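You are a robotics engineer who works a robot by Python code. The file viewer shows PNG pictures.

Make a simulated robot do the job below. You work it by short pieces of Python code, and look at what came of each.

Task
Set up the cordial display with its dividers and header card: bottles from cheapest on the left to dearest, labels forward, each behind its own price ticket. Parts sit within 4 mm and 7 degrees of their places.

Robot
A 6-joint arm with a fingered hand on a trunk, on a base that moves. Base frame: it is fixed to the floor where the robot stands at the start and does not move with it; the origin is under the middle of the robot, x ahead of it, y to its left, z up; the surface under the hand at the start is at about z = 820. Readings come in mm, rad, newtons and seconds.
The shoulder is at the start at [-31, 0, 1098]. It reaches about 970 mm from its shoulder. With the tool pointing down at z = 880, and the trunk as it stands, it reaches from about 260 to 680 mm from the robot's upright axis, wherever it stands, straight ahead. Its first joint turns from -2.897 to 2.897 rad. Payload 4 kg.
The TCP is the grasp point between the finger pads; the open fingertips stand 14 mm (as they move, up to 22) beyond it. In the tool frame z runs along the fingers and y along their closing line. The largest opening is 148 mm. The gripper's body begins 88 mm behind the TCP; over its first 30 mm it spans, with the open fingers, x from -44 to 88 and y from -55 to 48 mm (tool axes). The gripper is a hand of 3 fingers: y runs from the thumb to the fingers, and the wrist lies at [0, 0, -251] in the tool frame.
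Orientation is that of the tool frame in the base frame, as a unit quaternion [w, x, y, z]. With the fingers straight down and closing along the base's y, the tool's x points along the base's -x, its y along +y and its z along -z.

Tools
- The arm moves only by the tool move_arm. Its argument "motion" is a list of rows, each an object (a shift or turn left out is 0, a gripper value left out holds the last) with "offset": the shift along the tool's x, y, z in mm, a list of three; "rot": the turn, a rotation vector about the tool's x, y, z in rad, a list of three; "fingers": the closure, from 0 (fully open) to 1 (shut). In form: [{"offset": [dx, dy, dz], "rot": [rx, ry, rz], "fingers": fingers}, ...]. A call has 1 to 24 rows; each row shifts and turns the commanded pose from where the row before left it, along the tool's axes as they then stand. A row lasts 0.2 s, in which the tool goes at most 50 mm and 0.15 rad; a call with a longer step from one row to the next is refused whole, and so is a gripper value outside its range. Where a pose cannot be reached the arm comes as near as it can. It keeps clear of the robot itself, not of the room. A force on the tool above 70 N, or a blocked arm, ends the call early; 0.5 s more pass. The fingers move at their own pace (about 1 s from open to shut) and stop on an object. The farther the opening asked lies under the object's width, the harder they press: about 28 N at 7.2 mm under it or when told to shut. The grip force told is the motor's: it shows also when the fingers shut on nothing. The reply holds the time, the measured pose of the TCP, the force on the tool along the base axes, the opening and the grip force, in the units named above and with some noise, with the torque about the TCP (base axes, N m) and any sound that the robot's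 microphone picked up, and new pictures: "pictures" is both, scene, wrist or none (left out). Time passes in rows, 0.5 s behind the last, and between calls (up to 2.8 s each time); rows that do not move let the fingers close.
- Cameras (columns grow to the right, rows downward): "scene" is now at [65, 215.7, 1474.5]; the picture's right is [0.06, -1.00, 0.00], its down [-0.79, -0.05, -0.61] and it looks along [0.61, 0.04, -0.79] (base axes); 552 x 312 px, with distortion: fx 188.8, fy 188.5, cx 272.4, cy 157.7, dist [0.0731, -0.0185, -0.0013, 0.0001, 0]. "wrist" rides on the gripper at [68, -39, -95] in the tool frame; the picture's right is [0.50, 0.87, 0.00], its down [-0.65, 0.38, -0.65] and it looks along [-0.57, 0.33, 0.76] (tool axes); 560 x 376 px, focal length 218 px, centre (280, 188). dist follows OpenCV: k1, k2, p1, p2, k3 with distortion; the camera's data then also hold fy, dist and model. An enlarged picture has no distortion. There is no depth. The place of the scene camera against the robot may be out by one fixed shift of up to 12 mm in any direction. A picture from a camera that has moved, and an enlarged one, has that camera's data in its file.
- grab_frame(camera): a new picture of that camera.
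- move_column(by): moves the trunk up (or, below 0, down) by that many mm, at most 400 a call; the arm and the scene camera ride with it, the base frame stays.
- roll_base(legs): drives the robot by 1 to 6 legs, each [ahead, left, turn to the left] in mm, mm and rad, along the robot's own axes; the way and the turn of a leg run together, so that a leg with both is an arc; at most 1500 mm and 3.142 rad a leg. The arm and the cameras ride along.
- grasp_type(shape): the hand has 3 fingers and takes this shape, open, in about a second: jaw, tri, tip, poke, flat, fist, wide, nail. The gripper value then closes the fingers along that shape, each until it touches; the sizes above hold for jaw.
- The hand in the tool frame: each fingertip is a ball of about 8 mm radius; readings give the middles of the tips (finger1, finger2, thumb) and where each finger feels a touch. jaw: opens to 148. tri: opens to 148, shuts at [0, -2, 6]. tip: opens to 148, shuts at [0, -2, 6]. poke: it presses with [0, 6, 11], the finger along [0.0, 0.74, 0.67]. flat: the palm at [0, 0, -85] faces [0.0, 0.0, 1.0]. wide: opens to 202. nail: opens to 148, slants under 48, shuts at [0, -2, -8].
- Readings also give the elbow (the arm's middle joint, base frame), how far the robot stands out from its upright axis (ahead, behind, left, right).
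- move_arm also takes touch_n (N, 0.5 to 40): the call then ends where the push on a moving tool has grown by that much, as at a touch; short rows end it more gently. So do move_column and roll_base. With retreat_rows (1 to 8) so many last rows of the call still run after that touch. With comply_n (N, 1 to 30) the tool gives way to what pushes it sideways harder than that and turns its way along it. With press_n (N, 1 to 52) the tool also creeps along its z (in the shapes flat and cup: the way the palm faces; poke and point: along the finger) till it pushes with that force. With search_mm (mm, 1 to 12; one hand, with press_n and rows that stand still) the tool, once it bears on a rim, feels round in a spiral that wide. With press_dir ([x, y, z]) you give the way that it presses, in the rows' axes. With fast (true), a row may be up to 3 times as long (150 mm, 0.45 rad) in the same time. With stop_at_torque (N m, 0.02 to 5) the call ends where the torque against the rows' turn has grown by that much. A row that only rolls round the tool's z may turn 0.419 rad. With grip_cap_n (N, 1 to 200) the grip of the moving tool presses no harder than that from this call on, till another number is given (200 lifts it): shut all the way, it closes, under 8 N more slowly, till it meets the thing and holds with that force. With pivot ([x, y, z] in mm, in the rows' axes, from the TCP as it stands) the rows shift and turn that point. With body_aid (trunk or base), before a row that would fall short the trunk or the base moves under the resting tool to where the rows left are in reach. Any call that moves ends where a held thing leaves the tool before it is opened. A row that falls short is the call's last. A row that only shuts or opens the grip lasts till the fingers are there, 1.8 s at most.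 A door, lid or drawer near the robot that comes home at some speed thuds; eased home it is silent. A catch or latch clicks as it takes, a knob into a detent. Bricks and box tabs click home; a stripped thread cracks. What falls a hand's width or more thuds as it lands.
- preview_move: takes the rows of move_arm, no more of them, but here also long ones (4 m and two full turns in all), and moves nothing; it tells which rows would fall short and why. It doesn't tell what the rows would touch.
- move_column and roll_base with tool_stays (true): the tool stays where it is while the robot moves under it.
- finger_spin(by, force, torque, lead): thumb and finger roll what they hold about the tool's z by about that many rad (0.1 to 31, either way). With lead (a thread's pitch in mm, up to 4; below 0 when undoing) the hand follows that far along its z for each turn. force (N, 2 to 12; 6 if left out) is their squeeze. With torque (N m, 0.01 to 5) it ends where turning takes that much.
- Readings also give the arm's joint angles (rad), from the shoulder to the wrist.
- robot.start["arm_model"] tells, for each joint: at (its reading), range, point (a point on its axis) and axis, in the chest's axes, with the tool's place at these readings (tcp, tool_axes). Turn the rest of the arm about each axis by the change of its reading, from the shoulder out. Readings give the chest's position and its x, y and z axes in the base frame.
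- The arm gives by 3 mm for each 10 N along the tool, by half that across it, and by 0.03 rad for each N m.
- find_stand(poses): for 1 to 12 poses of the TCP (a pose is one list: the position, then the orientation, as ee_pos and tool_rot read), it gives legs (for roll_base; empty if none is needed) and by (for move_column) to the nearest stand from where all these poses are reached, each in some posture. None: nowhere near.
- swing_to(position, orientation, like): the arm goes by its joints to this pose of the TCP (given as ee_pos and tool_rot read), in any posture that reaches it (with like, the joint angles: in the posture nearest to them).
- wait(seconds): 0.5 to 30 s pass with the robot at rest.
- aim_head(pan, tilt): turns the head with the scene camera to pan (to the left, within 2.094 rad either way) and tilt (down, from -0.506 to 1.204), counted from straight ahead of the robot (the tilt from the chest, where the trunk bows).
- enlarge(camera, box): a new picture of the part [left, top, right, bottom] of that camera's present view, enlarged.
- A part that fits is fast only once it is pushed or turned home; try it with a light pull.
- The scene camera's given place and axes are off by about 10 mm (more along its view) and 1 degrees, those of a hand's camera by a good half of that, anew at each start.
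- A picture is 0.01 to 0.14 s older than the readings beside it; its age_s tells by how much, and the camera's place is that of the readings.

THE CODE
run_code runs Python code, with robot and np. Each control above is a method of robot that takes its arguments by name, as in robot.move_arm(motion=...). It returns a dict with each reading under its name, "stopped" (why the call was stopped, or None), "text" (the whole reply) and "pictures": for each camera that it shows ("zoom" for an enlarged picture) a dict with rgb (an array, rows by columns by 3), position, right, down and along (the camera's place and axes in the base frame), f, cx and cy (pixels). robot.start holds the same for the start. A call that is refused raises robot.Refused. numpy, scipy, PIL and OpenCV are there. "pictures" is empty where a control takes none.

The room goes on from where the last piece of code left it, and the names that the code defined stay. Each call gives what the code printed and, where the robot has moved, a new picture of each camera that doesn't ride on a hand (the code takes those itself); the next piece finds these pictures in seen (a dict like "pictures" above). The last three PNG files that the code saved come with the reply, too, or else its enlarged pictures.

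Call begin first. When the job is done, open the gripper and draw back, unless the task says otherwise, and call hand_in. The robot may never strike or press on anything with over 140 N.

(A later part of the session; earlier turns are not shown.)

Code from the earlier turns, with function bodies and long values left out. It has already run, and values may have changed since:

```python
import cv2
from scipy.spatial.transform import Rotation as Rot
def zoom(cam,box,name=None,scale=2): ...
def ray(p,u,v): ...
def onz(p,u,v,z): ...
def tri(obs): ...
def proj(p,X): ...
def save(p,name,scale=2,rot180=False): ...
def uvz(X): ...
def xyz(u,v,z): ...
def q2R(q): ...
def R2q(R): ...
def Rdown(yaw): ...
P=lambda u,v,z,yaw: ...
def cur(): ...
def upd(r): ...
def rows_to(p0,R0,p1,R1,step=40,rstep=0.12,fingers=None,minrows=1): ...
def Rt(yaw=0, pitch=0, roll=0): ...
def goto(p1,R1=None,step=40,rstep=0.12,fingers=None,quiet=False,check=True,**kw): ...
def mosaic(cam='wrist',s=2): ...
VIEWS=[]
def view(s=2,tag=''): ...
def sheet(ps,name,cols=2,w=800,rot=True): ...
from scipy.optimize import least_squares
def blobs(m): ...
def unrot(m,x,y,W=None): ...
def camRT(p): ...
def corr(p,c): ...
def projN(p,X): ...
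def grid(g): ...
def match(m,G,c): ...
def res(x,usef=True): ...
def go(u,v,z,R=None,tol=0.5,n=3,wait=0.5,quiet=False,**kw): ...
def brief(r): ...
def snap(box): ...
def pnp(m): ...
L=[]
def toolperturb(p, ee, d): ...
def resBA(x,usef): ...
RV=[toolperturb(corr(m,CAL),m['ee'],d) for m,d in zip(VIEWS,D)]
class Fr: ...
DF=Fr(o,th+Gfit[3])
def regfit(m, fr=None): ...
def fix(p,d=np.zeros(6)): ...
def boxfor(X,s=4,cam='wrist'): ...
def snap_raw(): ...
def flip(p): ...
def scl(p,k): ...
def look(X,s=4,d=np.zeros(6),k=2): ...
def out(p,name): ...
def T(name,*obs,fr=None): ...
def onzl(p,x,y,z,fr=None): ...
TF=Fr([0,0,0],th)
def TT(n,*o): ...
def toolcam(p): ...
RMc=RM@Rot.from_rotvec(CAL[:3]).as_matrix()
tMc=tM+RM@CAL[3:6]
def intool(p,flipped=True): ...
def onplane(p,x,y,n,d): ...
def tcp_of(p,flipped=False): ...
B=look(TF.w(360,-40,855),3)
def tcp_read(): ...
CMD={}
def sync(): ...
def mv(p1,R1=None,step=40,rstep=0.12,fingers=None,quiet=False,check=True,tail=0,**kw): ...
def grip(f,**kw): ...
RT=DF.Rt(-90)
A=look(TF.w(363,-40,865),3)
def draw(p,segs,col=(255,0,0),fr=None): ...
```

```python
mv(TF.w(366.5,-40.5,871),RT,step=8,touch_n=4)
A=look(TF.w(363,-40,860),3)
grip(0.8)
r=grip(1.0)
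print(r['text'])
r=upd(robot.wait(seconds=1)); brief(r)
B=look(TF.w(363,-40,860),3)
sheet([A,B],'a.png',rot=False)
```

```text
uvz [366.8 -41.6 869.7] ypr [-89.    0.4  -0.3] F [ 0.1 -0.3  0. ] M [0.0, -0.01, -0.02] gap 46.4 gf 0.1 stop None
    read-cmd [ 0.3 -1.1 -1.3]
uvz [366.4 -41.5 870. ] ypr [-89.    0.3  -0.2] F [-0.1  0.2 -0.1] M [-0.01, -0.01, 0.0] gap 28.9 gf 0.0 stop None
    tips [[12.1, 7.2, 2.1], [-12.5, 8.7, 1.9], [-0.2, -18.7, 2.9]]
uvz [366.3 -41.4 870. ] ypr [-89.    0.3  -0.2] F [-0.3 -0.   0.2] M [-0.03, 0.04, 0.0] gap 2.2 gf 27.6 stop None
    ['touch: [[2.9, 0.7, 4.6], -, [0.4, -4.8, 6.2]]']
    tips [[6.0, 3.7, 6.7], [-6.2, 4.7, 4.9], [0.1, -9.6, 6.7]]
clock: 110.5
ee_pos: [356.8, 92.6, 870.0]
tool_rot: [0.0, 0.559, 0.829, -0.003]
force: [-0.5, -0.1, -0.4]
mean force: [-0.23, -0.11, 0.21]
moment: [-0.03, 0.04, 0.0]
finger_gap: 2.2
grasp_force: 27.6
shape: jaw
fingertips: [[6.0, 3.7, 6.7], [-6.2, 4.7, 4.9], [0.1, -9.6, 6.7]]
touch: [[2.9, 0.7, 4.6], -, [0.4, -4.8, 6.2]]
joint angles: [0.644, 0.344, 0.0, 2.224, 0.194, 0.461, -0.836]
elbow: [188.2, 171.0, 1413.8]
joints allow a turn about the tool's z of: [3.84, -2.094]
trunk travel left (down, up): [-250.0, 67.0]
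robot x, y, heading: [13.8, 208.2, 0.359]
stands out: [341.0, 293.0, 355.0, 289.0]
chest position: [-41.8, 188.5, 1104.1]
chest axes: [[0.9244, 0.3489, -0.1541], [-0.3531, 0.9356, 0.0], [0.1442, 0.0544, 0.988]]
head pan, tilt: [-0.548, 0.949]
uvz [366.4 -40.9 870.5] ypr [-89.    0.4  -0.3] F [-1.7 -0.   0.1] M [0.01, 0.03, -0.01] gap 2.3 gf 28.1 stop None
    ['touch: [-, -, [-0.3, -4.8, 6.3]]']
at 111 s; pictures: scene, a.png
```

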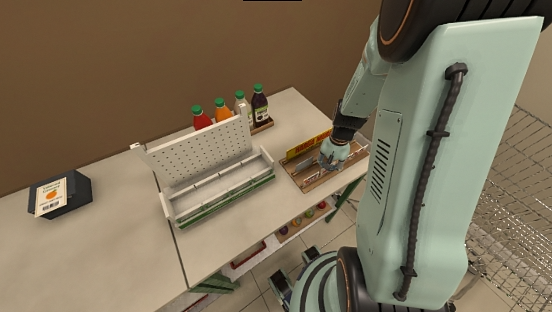

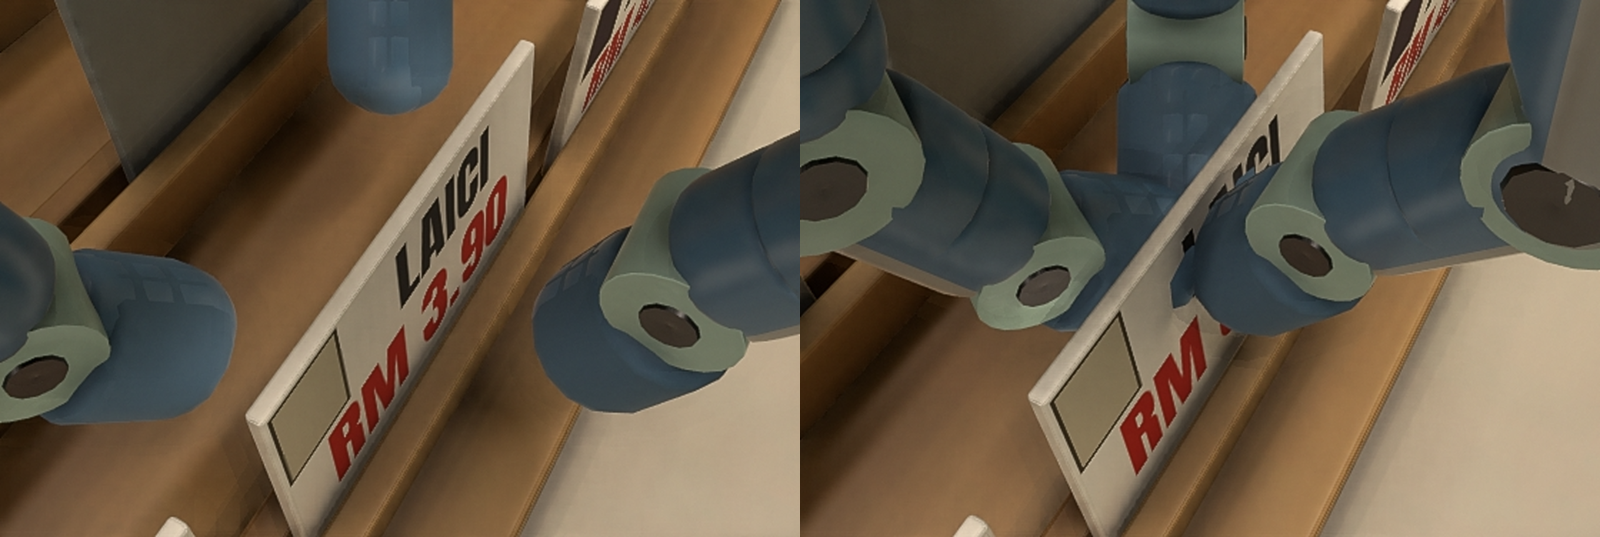

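```python
mv(TF.w(366.5,-40.5,891),RT,step=5)
mv(TF.w(366.5,-40.5,960),RT,step=20)
HB=[210,100,350,300]
def handpic(box=[186,110,374,280],k=2):
    return scl(flip(snap(box)),k)
H=handpic(); out(H,'a.png'); print(H['rgb'].shape)
```

```text
uvz [366.6 -39.9 890.8] ypr [-89.    0.3  -0.4] F [ 0.3 -0.2  0.4] M [-0.02, 0.02, -0.01] gap 2.3 gf 28.2 stop None
    ['touch: [-, -, [-0.2, -4.6, 5.5]]']
    read-cmd [ 0.1  0.6 -0.2]
uvz [366.8 -40.1 959. ] ypr [-89.    0.3  -0.4] F [-0.5  0.3  0.4] M [-0.01, 0.01, -0.01] gap 2.3 gf 28.0 stop None
    ['touch: [-, -, [0.4, -3.9, 5.4]]']
    read-cmd [ 0.3  0.4 -1. ]
(752, 1120, 3)
at 114 s; pictures: scene, a.png
```

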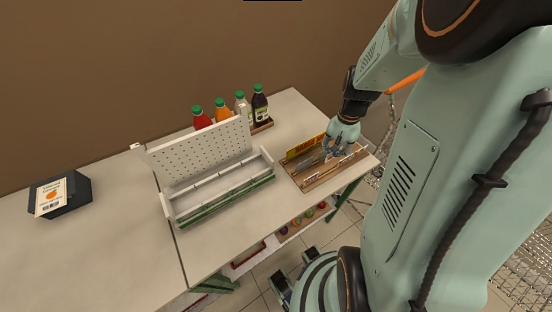

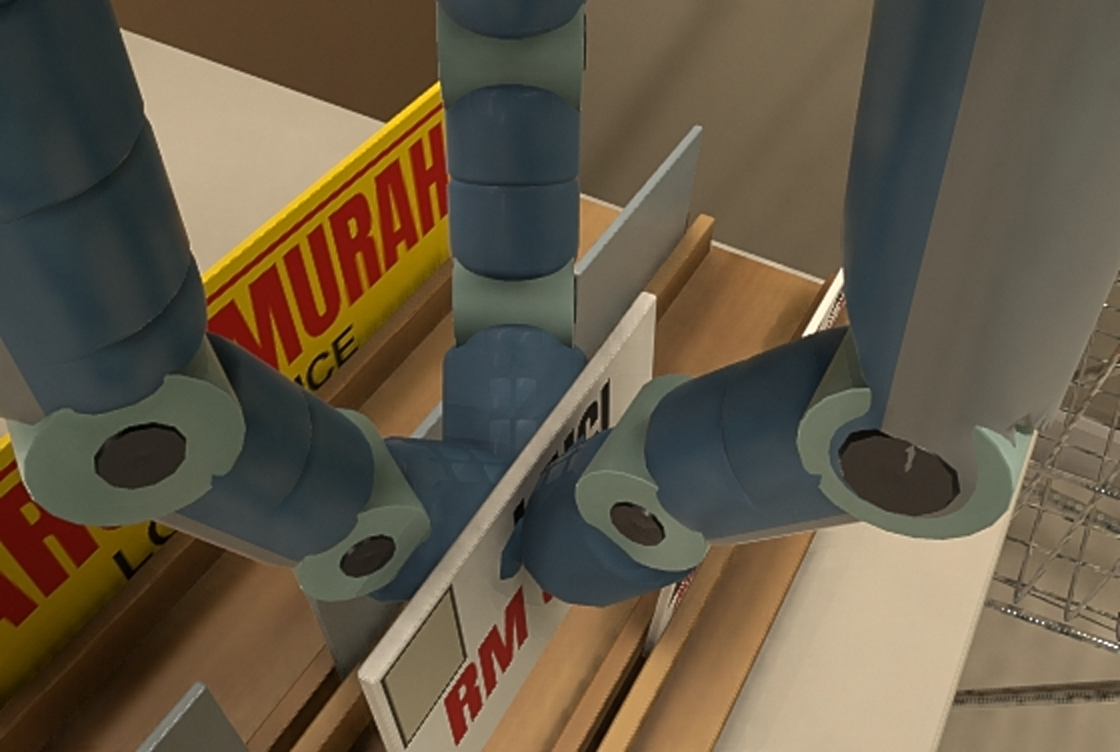

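```python
HOLD=[131.6,43.9,-43.9,-131.6]
mv(TF.w(380,-40.5,1000),RT)
mv(DF.w(-127,HOLD[0],1000),RT)
mv(DF.w(-127,HOLD[0],950),RT,step=25)
HB=[200,85,368,85+168*376/560]
H=handpic(HB); out(H,'a.png'); 
m=view(2,'t1'); d,n,e=regfit(m); print(d[3:],n,e); out(flip(m),'b.png')
print(DF.l(tcp_of(fix(m,d))[0]))
```

```text
uvz [378.7 -40.9 999.9] ypr [-89.1   0.5  -0.3] F [-0.5  0.3 -0.9] M [-0.03, 0.0, -0.01] gap 2.3 gf 27.9 stop None
    ['touch: [-, -, [-0.4, -3.4, 5.3]]']
    read-cmd [-1.3 -0.4 -0.1]
uvz [454.5 455.1 995.7] ypr [-89.    0.2  -0.3] F [-0.2  0.2 -0.3] M [0.03, -0.02, -0.03] gap 2.3 gf 27.9 stop None
    ['touch: [-, -, [0.2, -3.3, 5.3]]']
    read-cmd [-1.4 -1.  -4.3]
uvz [457.2 455.1 948. ] ypr [-89.    0.2  -0.3] F [ 0.7 -0.2  0.4] M [0.0, -0.02, -0.01] gap 2.3 gf 27.8 stop None
    ['touch: [-, -, [-0.4, -4.0, 5.0]]']
    read-cmd [ 1.4 -1.  -2. ]
[ 0.8 -2.   0.1] 17 0.23260227831008853
[-126.6  130.5  949.3]
at 119 s; pictures: scene, a.png, b.png
```

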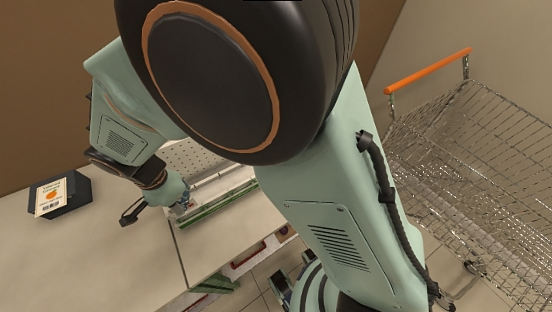

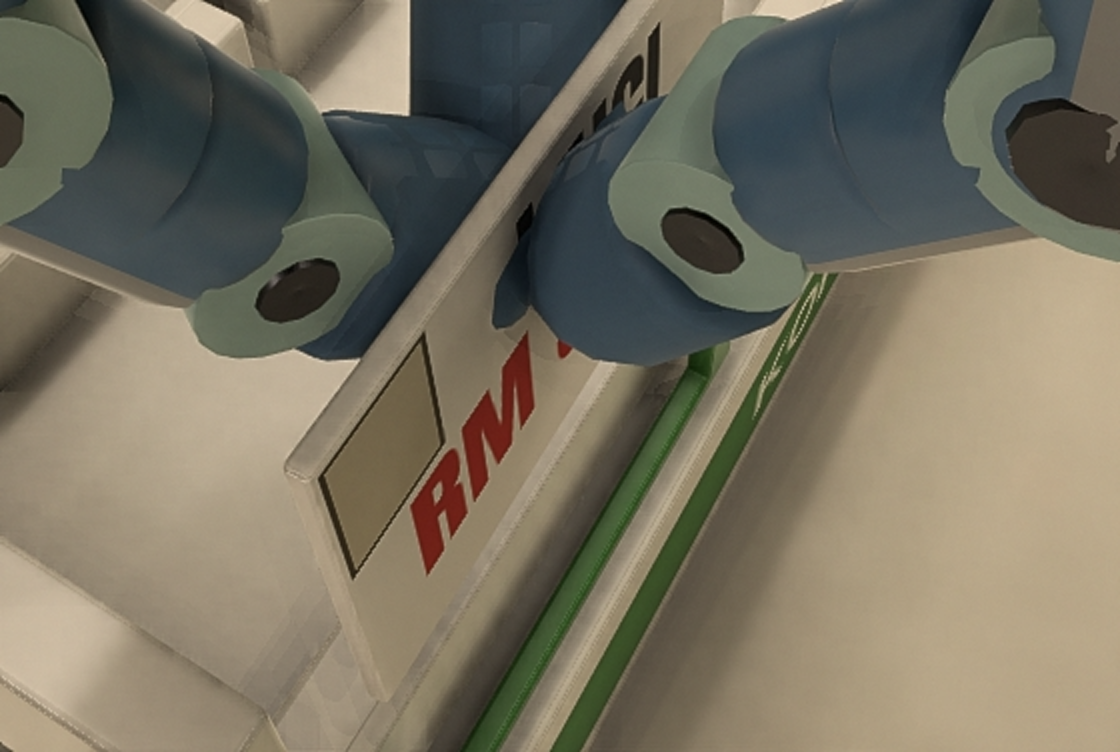

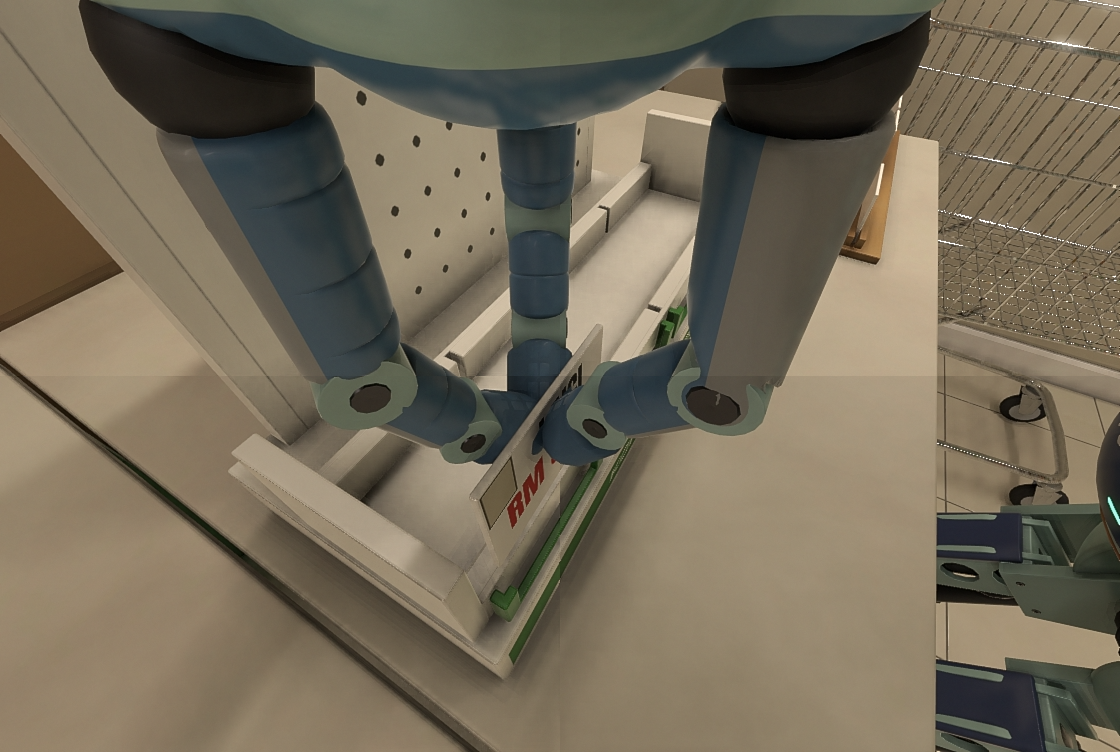

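```python
def tall(x0,y0,s=4,nx=1,ny=2,k=1.5):
    # stitched zoom, raw box origin x0,y0 ; returns flipped raw picture
    w,h=560/s,376/s; big=np.zeros((376*ny,560*nx,3),np.uint8)
    for j in range(ny):
        for i in range(nx):
            p=snap([x0+i*w,y0+j*h,x0+(i+1)*w,y0+(j+1)*h])
            if i==0 and j==0: P=p
            big[j*376:(j+1)*376,i*560:(i+1)*560]=p['rgb']
    P['rgb']=big; return P
def enh(p,clip=3):
    q=dict(p); lab=cv2.cvtColor(p['rgb'],cv2.COLOR_RGB2LAB); lab[...,0]=cv2.createCLAHE(clip,(4,4)).apply(lab[...,0]); q['rgb']=cv2.cvtColor(lab,cv2.COLOR_LAB2RGB); return q
Hraw=tall(225,55,4,1,2)
H=intool(scl(flip(Hraw),2)); out(enh(H),'a.png')
```

```text
at 119 s; pictures: a.png
```

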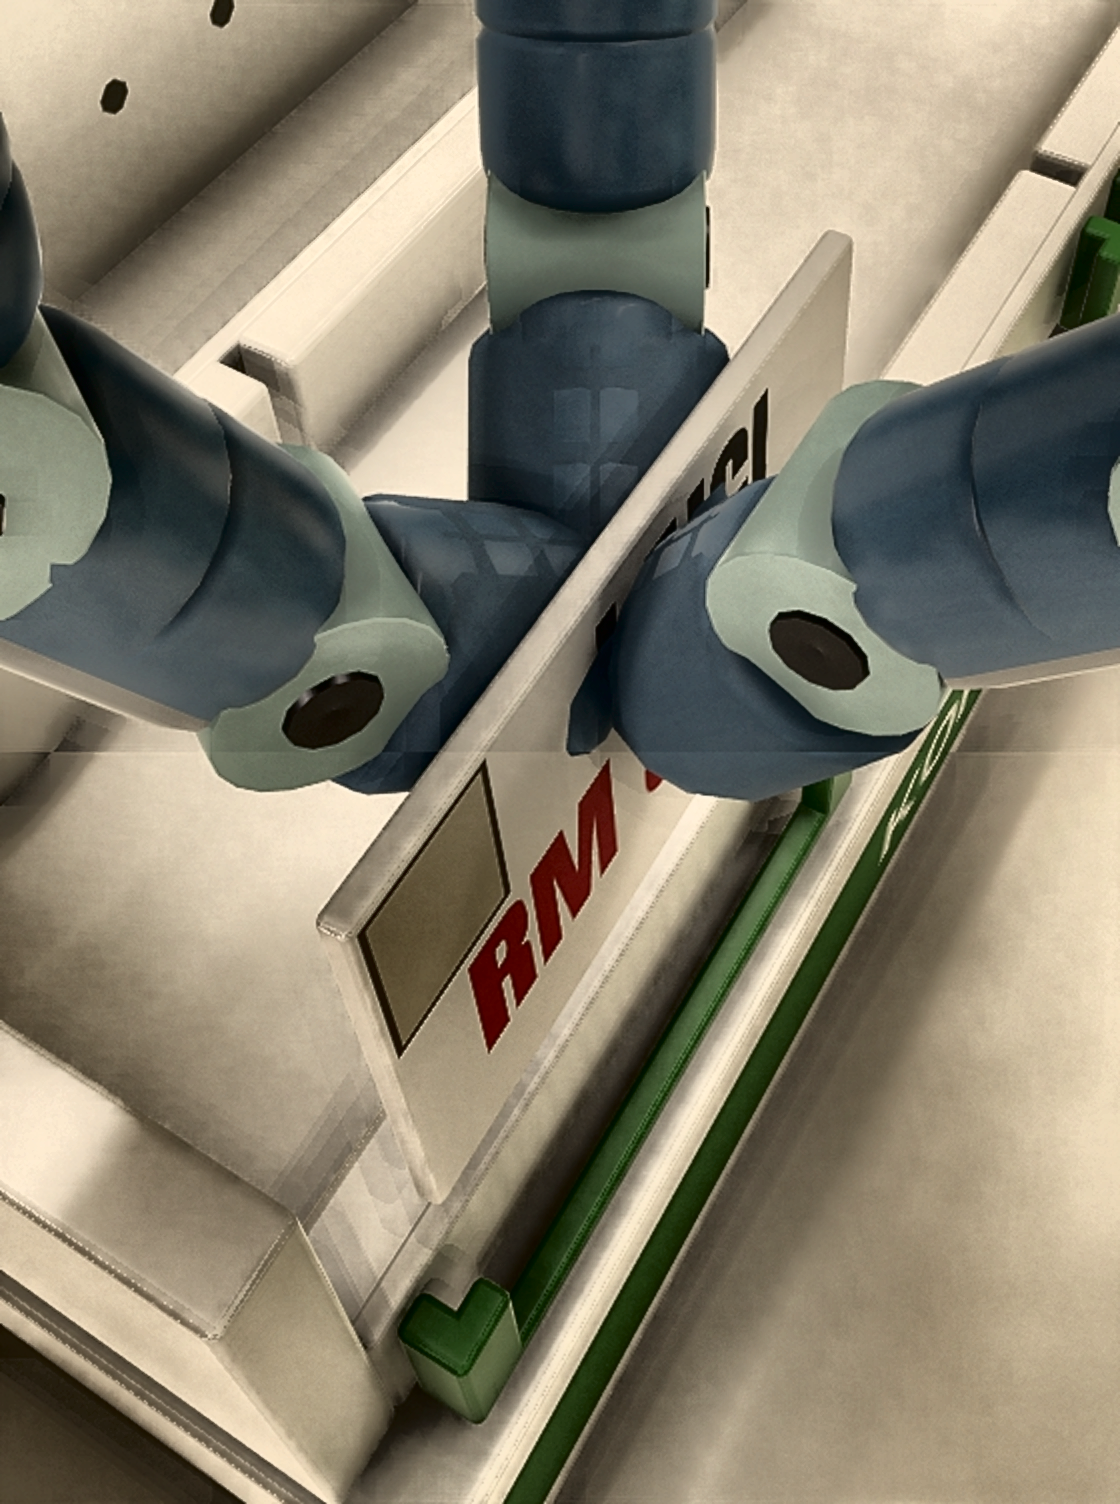

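```python
def cardpts(x,W,Hh,Tk):
    # card frame = tool frame when x=0: +x left end, +y back, +z down ; origin top centre
    R=Rot.from_rotvec(x[:3]).as_matrix(); C={}
    for n1,sx in (('L',1),('R',-1)):
        for n2,sz in (('T',0),('B',1)):
            for n3,sy in (('f',-1),('b',1)):
                C[n2+n1+n3]=x[3:6]+R@np.array([sx*W/2,sy*Tk/2,sz*Hh])
    return C
EDG=[('TLf','TRf'),('TLb','TRb'),('BLf','BRf'),('TLf','BLf'),('TRf','BRf'),('TLb','BLb'),('TLf','TLb'),('TRf','TRb'),('BLf','BLb')]
def fitcard(p,pts,lines,dims,sd=(0.3,0.7,0.2),x0=None,ypr=(-2.7,1.0),sig=2.0):
    def f(x):
        C=cardpts(x[:6],*x[6:9]); o=[]
        for k,uv in pts.items(): o+=list((proj(p,C[k])-uv)/sig)
        for (k1,k2),uv in lines:
            a,b=proj(p,C[k1]),proj(p,C[k2]); t=(b-a)/np.linalg.norm(b-a); w=np.array(uv)-a; o.append((t[0]*w[1]-t[1]*w[0])/sig)
        o+=list((x[6:9]-dims)/np.array(sd))
        o.append((x[4]-x[0]*9-ypr[0])/ypr[1])
        return np.array(o)
    s=least_squares(f,np.r_[[0,0,0,0,-3,-4] if x0 is None else x0,dims],x_scale='jac')
    cov=np.linalg.pinv(s.jac.T@s.jac); sdv=np.sqrt(np.diag(cov))
    with np.printoptions(precision=2): print('rot deg',np.degrees(s.x[:3]),'+-',np.degrees(sdv[:3]),'top centre',s.x[3:6],'+-',sdv[3:6],'dims',s.x[6:],'\nres',s.fun)
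    return s.x
def drawcard(p,x,col=(255,0,0)):
    C=cardpts(x[:6],*x[6:9]); return draw(p,[[C[a],C[b]] for a,b in EDG],col)
TK=np.array([69.,46,2.5])
X=fitcard(H,dict(TLb=(314,925),TLf=(345,943),TRf=(853,238),TRb=(831,227),BLf=(439,1206),BLb=(417,1194)),[(('BLf','BRf'),(700,800)),(('BLf','BRf'),(560,1017)),(('TRf','BRf'),(843,380))],TK)
def holder_segs(b):
    S=[]
    for sg in (1,-1):
        S.append([(-128,b+sg*35.9,887),(-132.1,b+sg*35.9,887),(-132.1,b+sg*32.3,887),(-135,b+sg*32.3,887),(-135,b+sg*39.7,887),(-128,b+sg*39.7,887)])
        S.append([(-135,b+sg*39.7,887),(-135,b+sg*39.7,868.3)])
    return S
def slot_segs(b):
    return [[(-116.7,b+2.2,888.7),(-124.7,b+2.2,888.7),(-124.7,b-2.2,888.7),(-116.7,b-2.2,888.7)],[(-50,b+2.2,868.3),(-50,b+2.2,888.7),(-42,b+2.2,888.7),(-42,b-2.2,888.7),(-50,b-2.2,888.7),(-50,b-2.2,868.3)]]
SLOT=[87.75,0,-87.75]
MODEL=sum([holder_segs(b) for b in HOLD],[])+sum([slot_segs(b) for b in SLOT],[])+[[(-127.8,172,888.7),(-127.8,-172,888.7)]]
Hw=scl(flip(fix(Hraw,d)),2); Hw['rgb']=drawcard(enh(H),X)['rgb']
out(draw(Hw,MODEL,(0,0,255),DF),'a.png')
```

```text
rot deg [ 1.69  0.24 -0.36] +- [0.26 0.21 0.14] top centre [ 0.01 -2.36 -6.99] +- [0.28 0.19 0.46] dims [68.98 46.28  2.29] 
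res [-0.47 -0.08 -0.18 -0.28  1.08 -0.21 -0.69  0.87  1.27  1.07  0.21 -0.25  2.3  -0.02  0.74 -0.07  0.39 -1.07  0.08]
at 119 s; pictures: a.png
```

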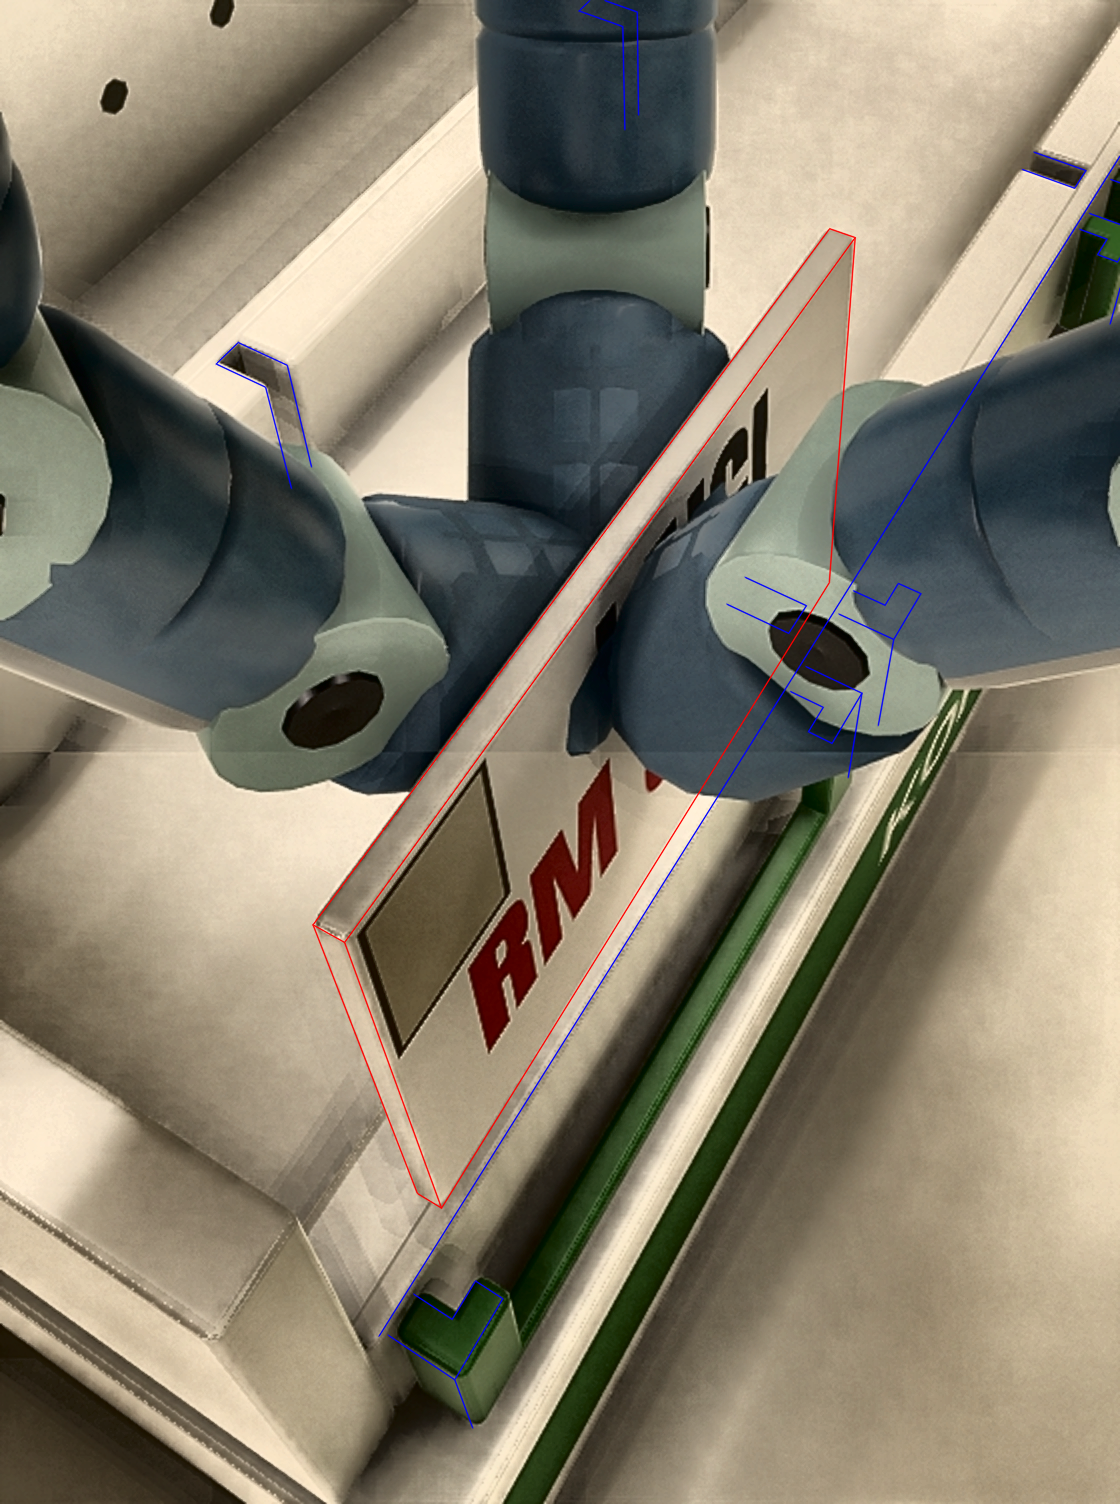

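```python
def toolfor(X,Rcard_w,Pbottom):
    Rc=Rot.from_rotvec(X[:3]).as_matrix(); Rtool=Rcard_w@Rc.T
    return Pbottom-Rtool@(X[3:6]+Rc@np.array([0,0,X[7]])),Rtool
def reg(box=[290,190,430,284]):
    m=snap(box); 
    m2=scl(m,0.6)
    d,n,e=regfit(m2); return d,n,e,m
def cardworld(X,p):
    t,R=tcp_of(p); C=cardpts(X[:6],*X[6:9])
    f=lambda a,b: DF.l(t+R@(C[a]+C[b])/2)
    return dict(BL=f('BLf','BLb'),BR=f('BRf','BRb'),TL=f('TLf','TLb'),TR=f('TRf','TRb'))
def report(X,d,m):
    c=cardworld(X,fix(m,d)); 
    with np.printoptions(precision=2): print('BL',c['BL'],'BR',c['BR'],'Bc',(c['BL']+c['BR'])/2,'Tc',(c['TL']+c['TR'])/2)
    return c
def cornerpic(X,d,corner='BLf',s=6,model=None):
    C=cardpts(X[:6],*X[6:9]); raw=snap_raw(); t,R=tcp_of(fix(raw,d))
    b=boxfor(t+R@C[corner],s); p=snap(b)
    A=enh(intool(scl(flip(p),2)),2); Bw=scl(flip(fix(p,d)),2); Bw['rgb']=drawcard(A,X)['rgb']
    return A,draw(Bw,model or MODEL,(0,0,255),DF)
p,R=toolfor(X,RT,DF.w(-130,HOLD[0],892))
mv(p,R,step=8,touch_n=3)
m=view(2,'t1'); d,n,e=regfit(m); print(d[3:],n,e); c=report(X,d,m)
A,B=cornerpic(X,d); out(B,'a.png'); out(flip(m),'b.png')
```

```text
uvz [454.6 455.7 928.1] ypr [-89.4  -1.6  -0.3] F [-0.3  1.1 -1.2] M [0.02, -0.02, 0.04] gap 2.3 gf 28.2 stop None
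    ['touch: [-, -, [0.2, -4.7, 5.6]]']
    read-cmd [-0.9 -0.3 -3.3]
[ 1.4 -0.6  1.5] 12 0.11915674501782683
BL [-130.7   165.8   890.08] BR [-130.48   96.83  890.17] Bc [-130.59  131.31  890.13] Tc [-130.57  131.38  936.4 ]
at 120 s; pictures: scene, a.png, b.png
```

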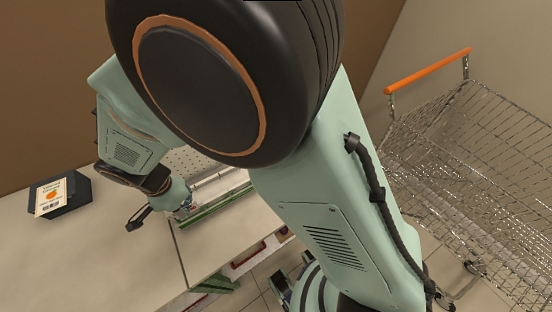

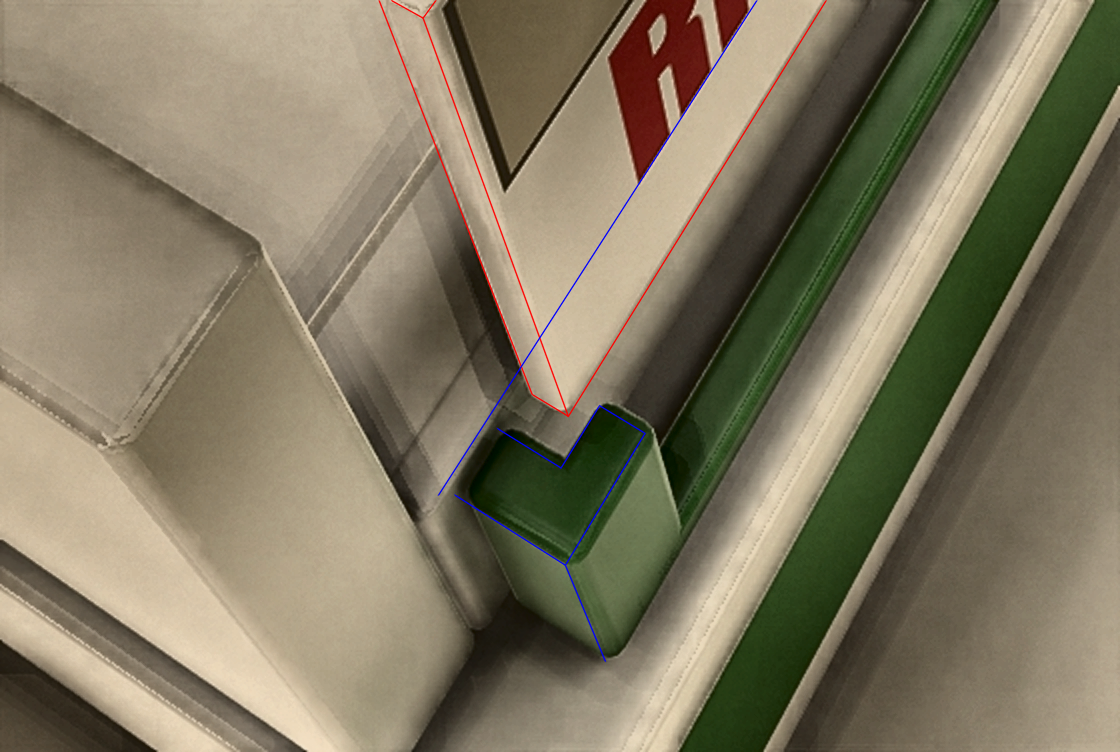

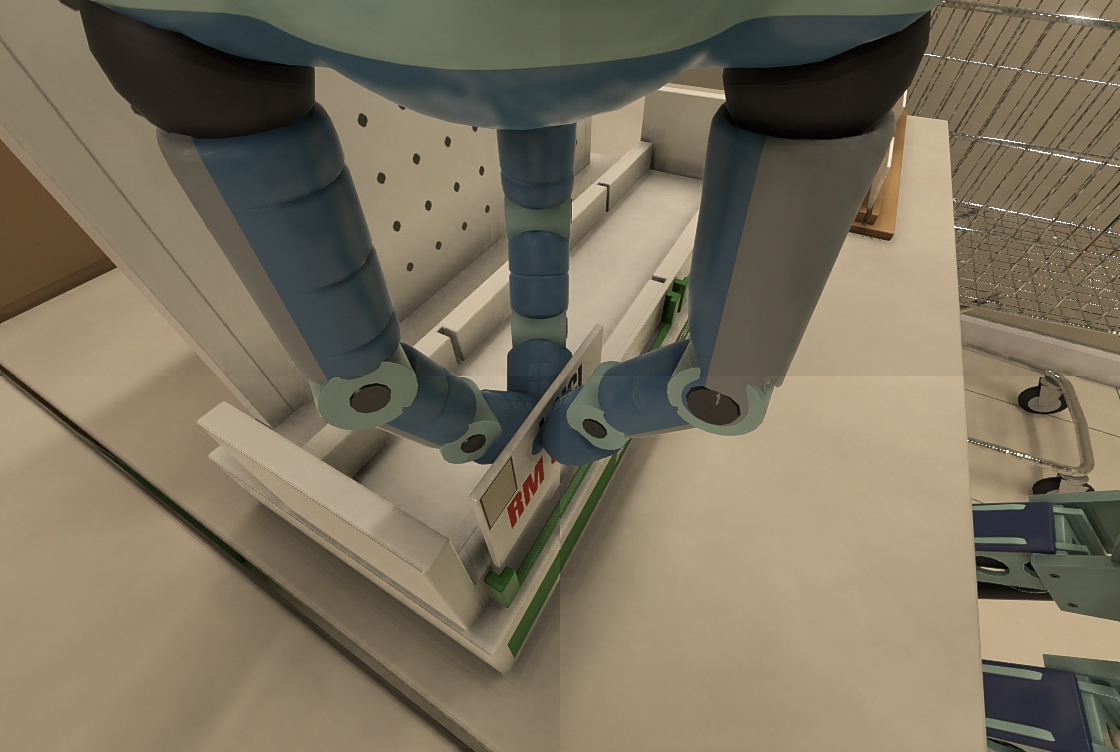

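```python
def press(n=3,rows=10,dirw=(0,0,-1),**kw):
    R=CMD['R']; dd=R.T@np.array(dirw,float)
    r=upd(robot.move_arm(motion=[{'offset':[0,0,0]}]*rows,press_n=n,press_dir=[float(a) for a in dd],**kw))
    brief(r); Rk=CMD['R']; sync(); CMD['R']=Rk; return r
r=press(3,12)
m=view(2,'t1'); d,n,e=regfit(m); print(d[3:],n,e); c=report(X,d,m)
A,B=cornerpic(X,d,s=4); out(B,'a.png')
```

```text
uvz [455.1 457.5 917.4] ypr [-89.4  -1.6  -0.3] F [-0.2  0.1 -0.1] M [0.03, -0.01, -0.01] gap 2.3 gf 27.9 stop None
    ['touch: [-, -, [0.4, -3.5, 4.8]]']
[-0.8  0.1  0.6] 11 0.10194342539329874
BL [-130.53  165.87  878.41] BR [-130.24   96.89  878.44] Bc [-130.39  131.38  878.43] Tc [-130.44  131.4   924.7 ]
at 123 s; pictures: scene, a.png
```

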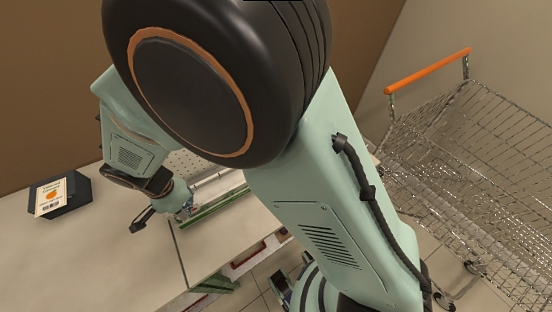

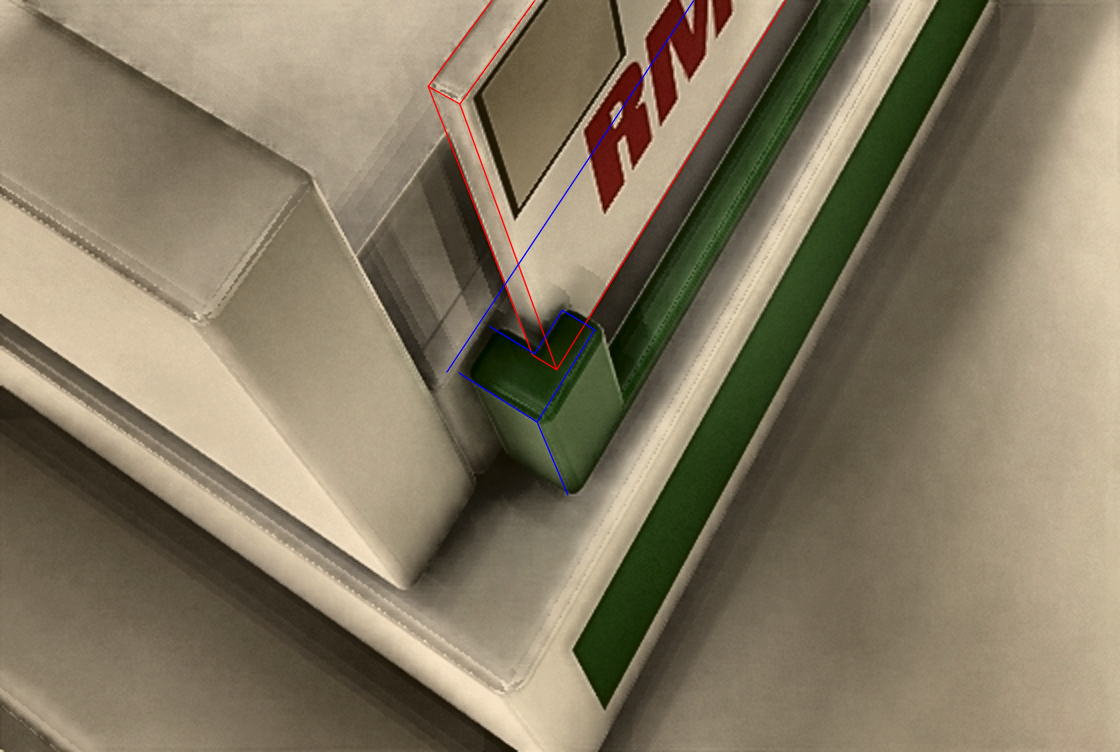

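```python
r=press(3,16)
m=view(2,'t1'); d,n,e=regfit(m); print(d[3:],n,e); c=report(X,d,m)
A,B=cornerpic(X,d,s=4); out(B,'a.png')
```

```text
uvz [455.6 455.6 904.8] ypr [-89.4  -1.6  -0.3] F [0.2 0.  1. ] M [-0.02, -0.04, 0.01] gap 2.5 gf 27.9 stop None
    ['touch: [-, -, [-0.1, -3.5, 5.1]]']
[0.  0.2 1.4] 8 0.11500498032915715
BL [-130.36  165.84  866.59] BR [-130.1    96.86  866.66] Bc [-130.23  131.35  866.62] Tc [-130.25  131.39  912.9 ]
at 126 s; pictures: scene, a.png
```

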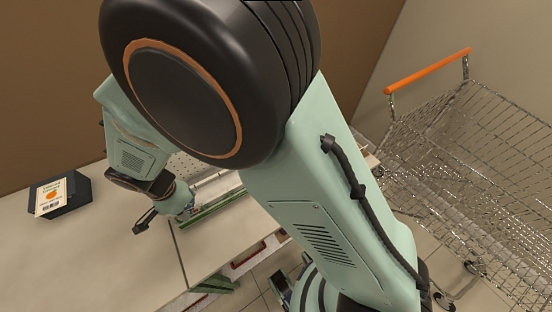

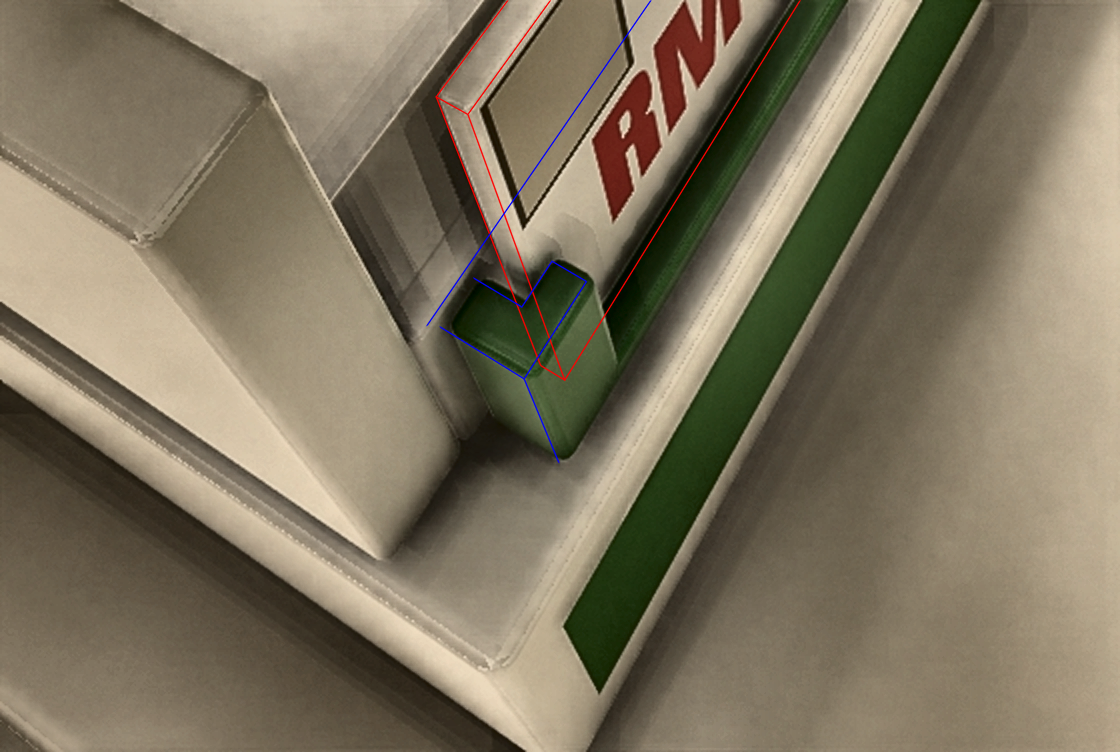

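```python
r=press(3,6)
grip(0.75)
p0=CMD['p'].copy()
mv(p0+[0,0,45],RT,step=12)
m=view(2,'t1'); d,n,e=regfit(m); 
A=look(DF.w(-130,HOLD[0],890),3,d); 
def cardsegs(a,b,z,W,Hh,along='b'):
    if along=='b': return [[(a,b+W/2,z),(a,b+W/2,z+Hh),(a,b-W/2,z+Hh),(a,b-W/2,z)]]
    return [[(a+W/2,b,z),(a+W/2,b,z+Hh),(a-W/2,b,z+Hh),(a-W/2,b,z)]]
out(draw(A,cardsegs(-131.3,HOLD[0],868.3,69,46),fr=DF),'a.png')
```

```text
uvz [455.7 455.7 904.8] ypr [-89.4  -1.6  -0.3] F [-0.1 -0.1  3.1] M [0.02, 0.01, 0.04] gap 2.5 gf 27.9 stop None
    ['touch: [-, -, [-0.3, -4.2, 4.7]]']
uvz [453.6 452.9 904.1] ypr [-89.6  -1.7  -0.1] F [-0.7 -2.6  1.6] M [0.24, 0.0, -0.11] gap 35.9 gf 0.1 stop None
    ['touch: [[47.4, 23.6, -19.0], -, -]']
    tips [[18.3, 12.4, 5.6], [-23.0, 13.1, 6.1], [0.5, -26.2, 6.0]]
uvz [453.6 457.4 949.4] ypr [-89.5  -0.3  -0.4] F [-0.  -0.4  0.6] M [0.02, 0.0, 0.0] gap 37.0 gf 0.0 stop None
    read-cmd [-1.9  1.8 -0.3]
at 131 s; pictures: scene, a.png
```

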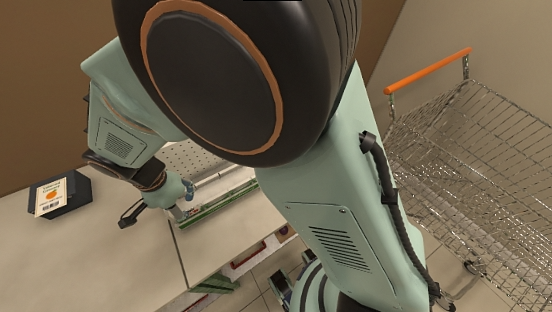

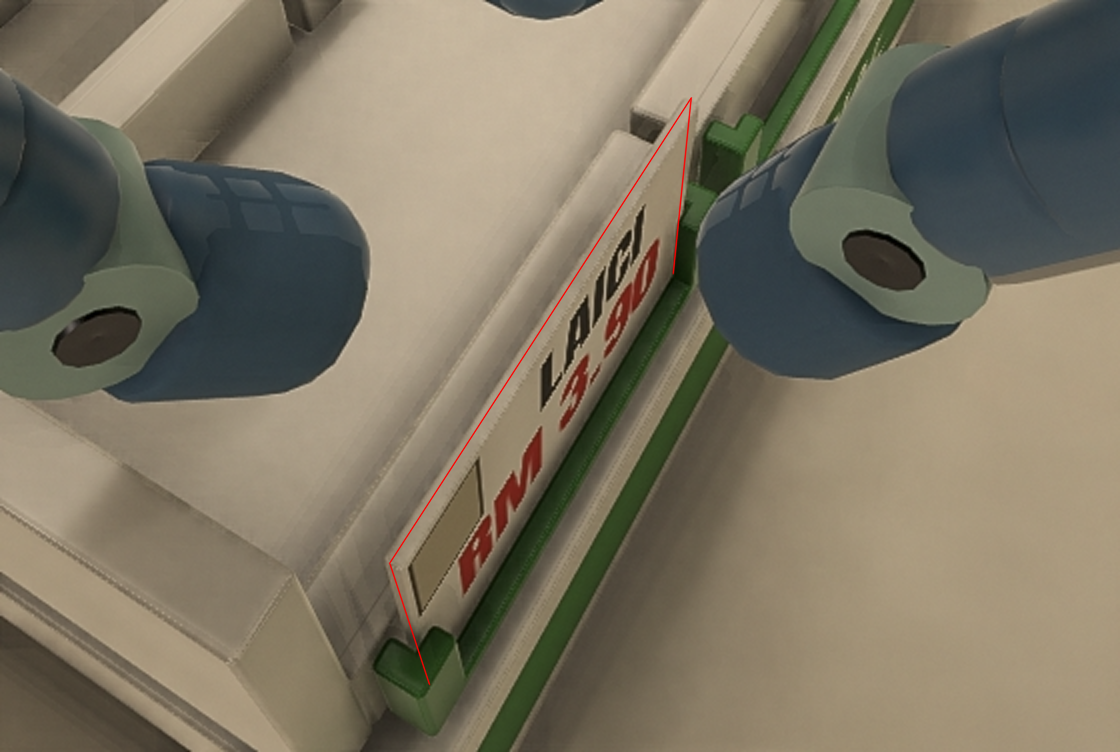

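```python
def pickcard(u,v,ztop,depth=3.5,R=None,f=0.72,via=1000):
    R=RT if R is None else R
    p=CMD['p'].copy(); p[2]=max(p[2],via); mv(p,quiet=True)
    mv(TF.w(u,v,via),R,fingers=f,quiet=True)
    mv(TF.w(u,v,ztop+22),R,step=25,quiet=True)
    r=mv(TF.w(u,v,ztop-depth),R,step=8,touch_n=4)
    if r['stopped']: return False
    return True
def closelift(h=75):
    upd(robot.move_arm(motion=[{'fingers':0.8}])); r=grip(1.0)
    p=CMD['p'].copy()
    mv(p+[0,0,20],step=5,quiet=True); mv(p+[0,0,h],step=20)
def inhand(x0=225,y0=55,s=4,nx=1,ny=2,k=1.5):
    Hraw=tall(x0,y0,s,nx,ny); return intool(scl(flip(Hraw),k))
ok=pickcard(364.5,-204.2,874)
A=look(TF.w(362,-204,860),3); out(draw(A,[[(359.8,-169.4,873.6),(360.6,-239,874.3)]],fr=TF),'a.png')
```

```text
uvz [ 365.5 -202.6  871.6] ypr [-89.4   0.1  -0.2] F [ 0.3 -0.1 -0.6] M [-0.02, 0.01, 0.01] gap 40.4 gf 0.0 stop None
    read-cmd [1.  1.6 1.1]
at 138 s; pictures: scene, a.png
```

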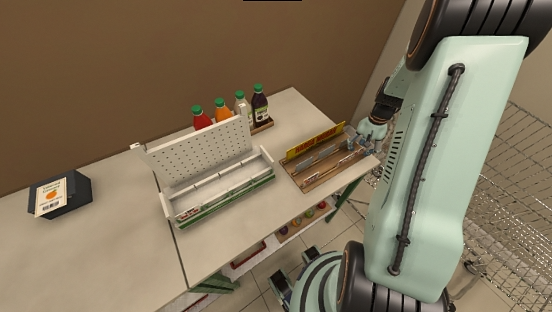

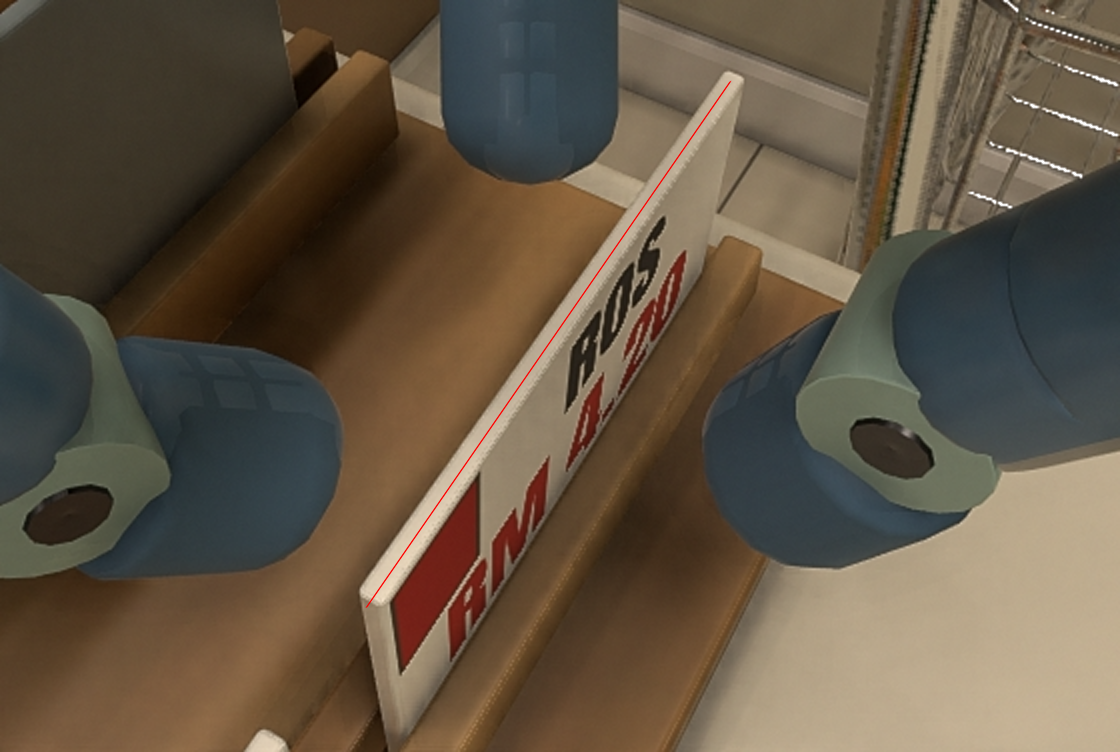

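```python
closelift(75)
mv(TF.w(385,-120,960),quiet=True)
H=inhand(x0=225,y0=75,s=5,ny=2,k=1.5); out(H,'a.png')
```

```text
uvz [ 365.6 -202.7  871.9] ypr [-89.4   0.1  -0.2] F [0.1 0.2 0.1] M [0.0, 0.0, -0.02] gap 1.3 gf 28.0 stop None
    ['touch: [[4.0, 2.0, 6.1], [-3.1, 1.4, 6.2], [0.1, -5.5, 5.3]]']
    tips [[6.9, 5.1, 6.6], [-5.6, 4.0, 4.9], [0.1, -10.3, 5.9]]
uvz [ 364.7 -202.9  945.6] ypr [-89.4   0.2  -0.1] F [-0.2  0.5 -0.2] M [0.02, -0.01, -0.01] gap 0.4 gf 27.9 stop None
    ['touch: [-, -, [0.7, -2.9, 6.5]]']
    read-cmd [0.2 1.3 0.1]
at 144 s; pictures: scene, a.png
```

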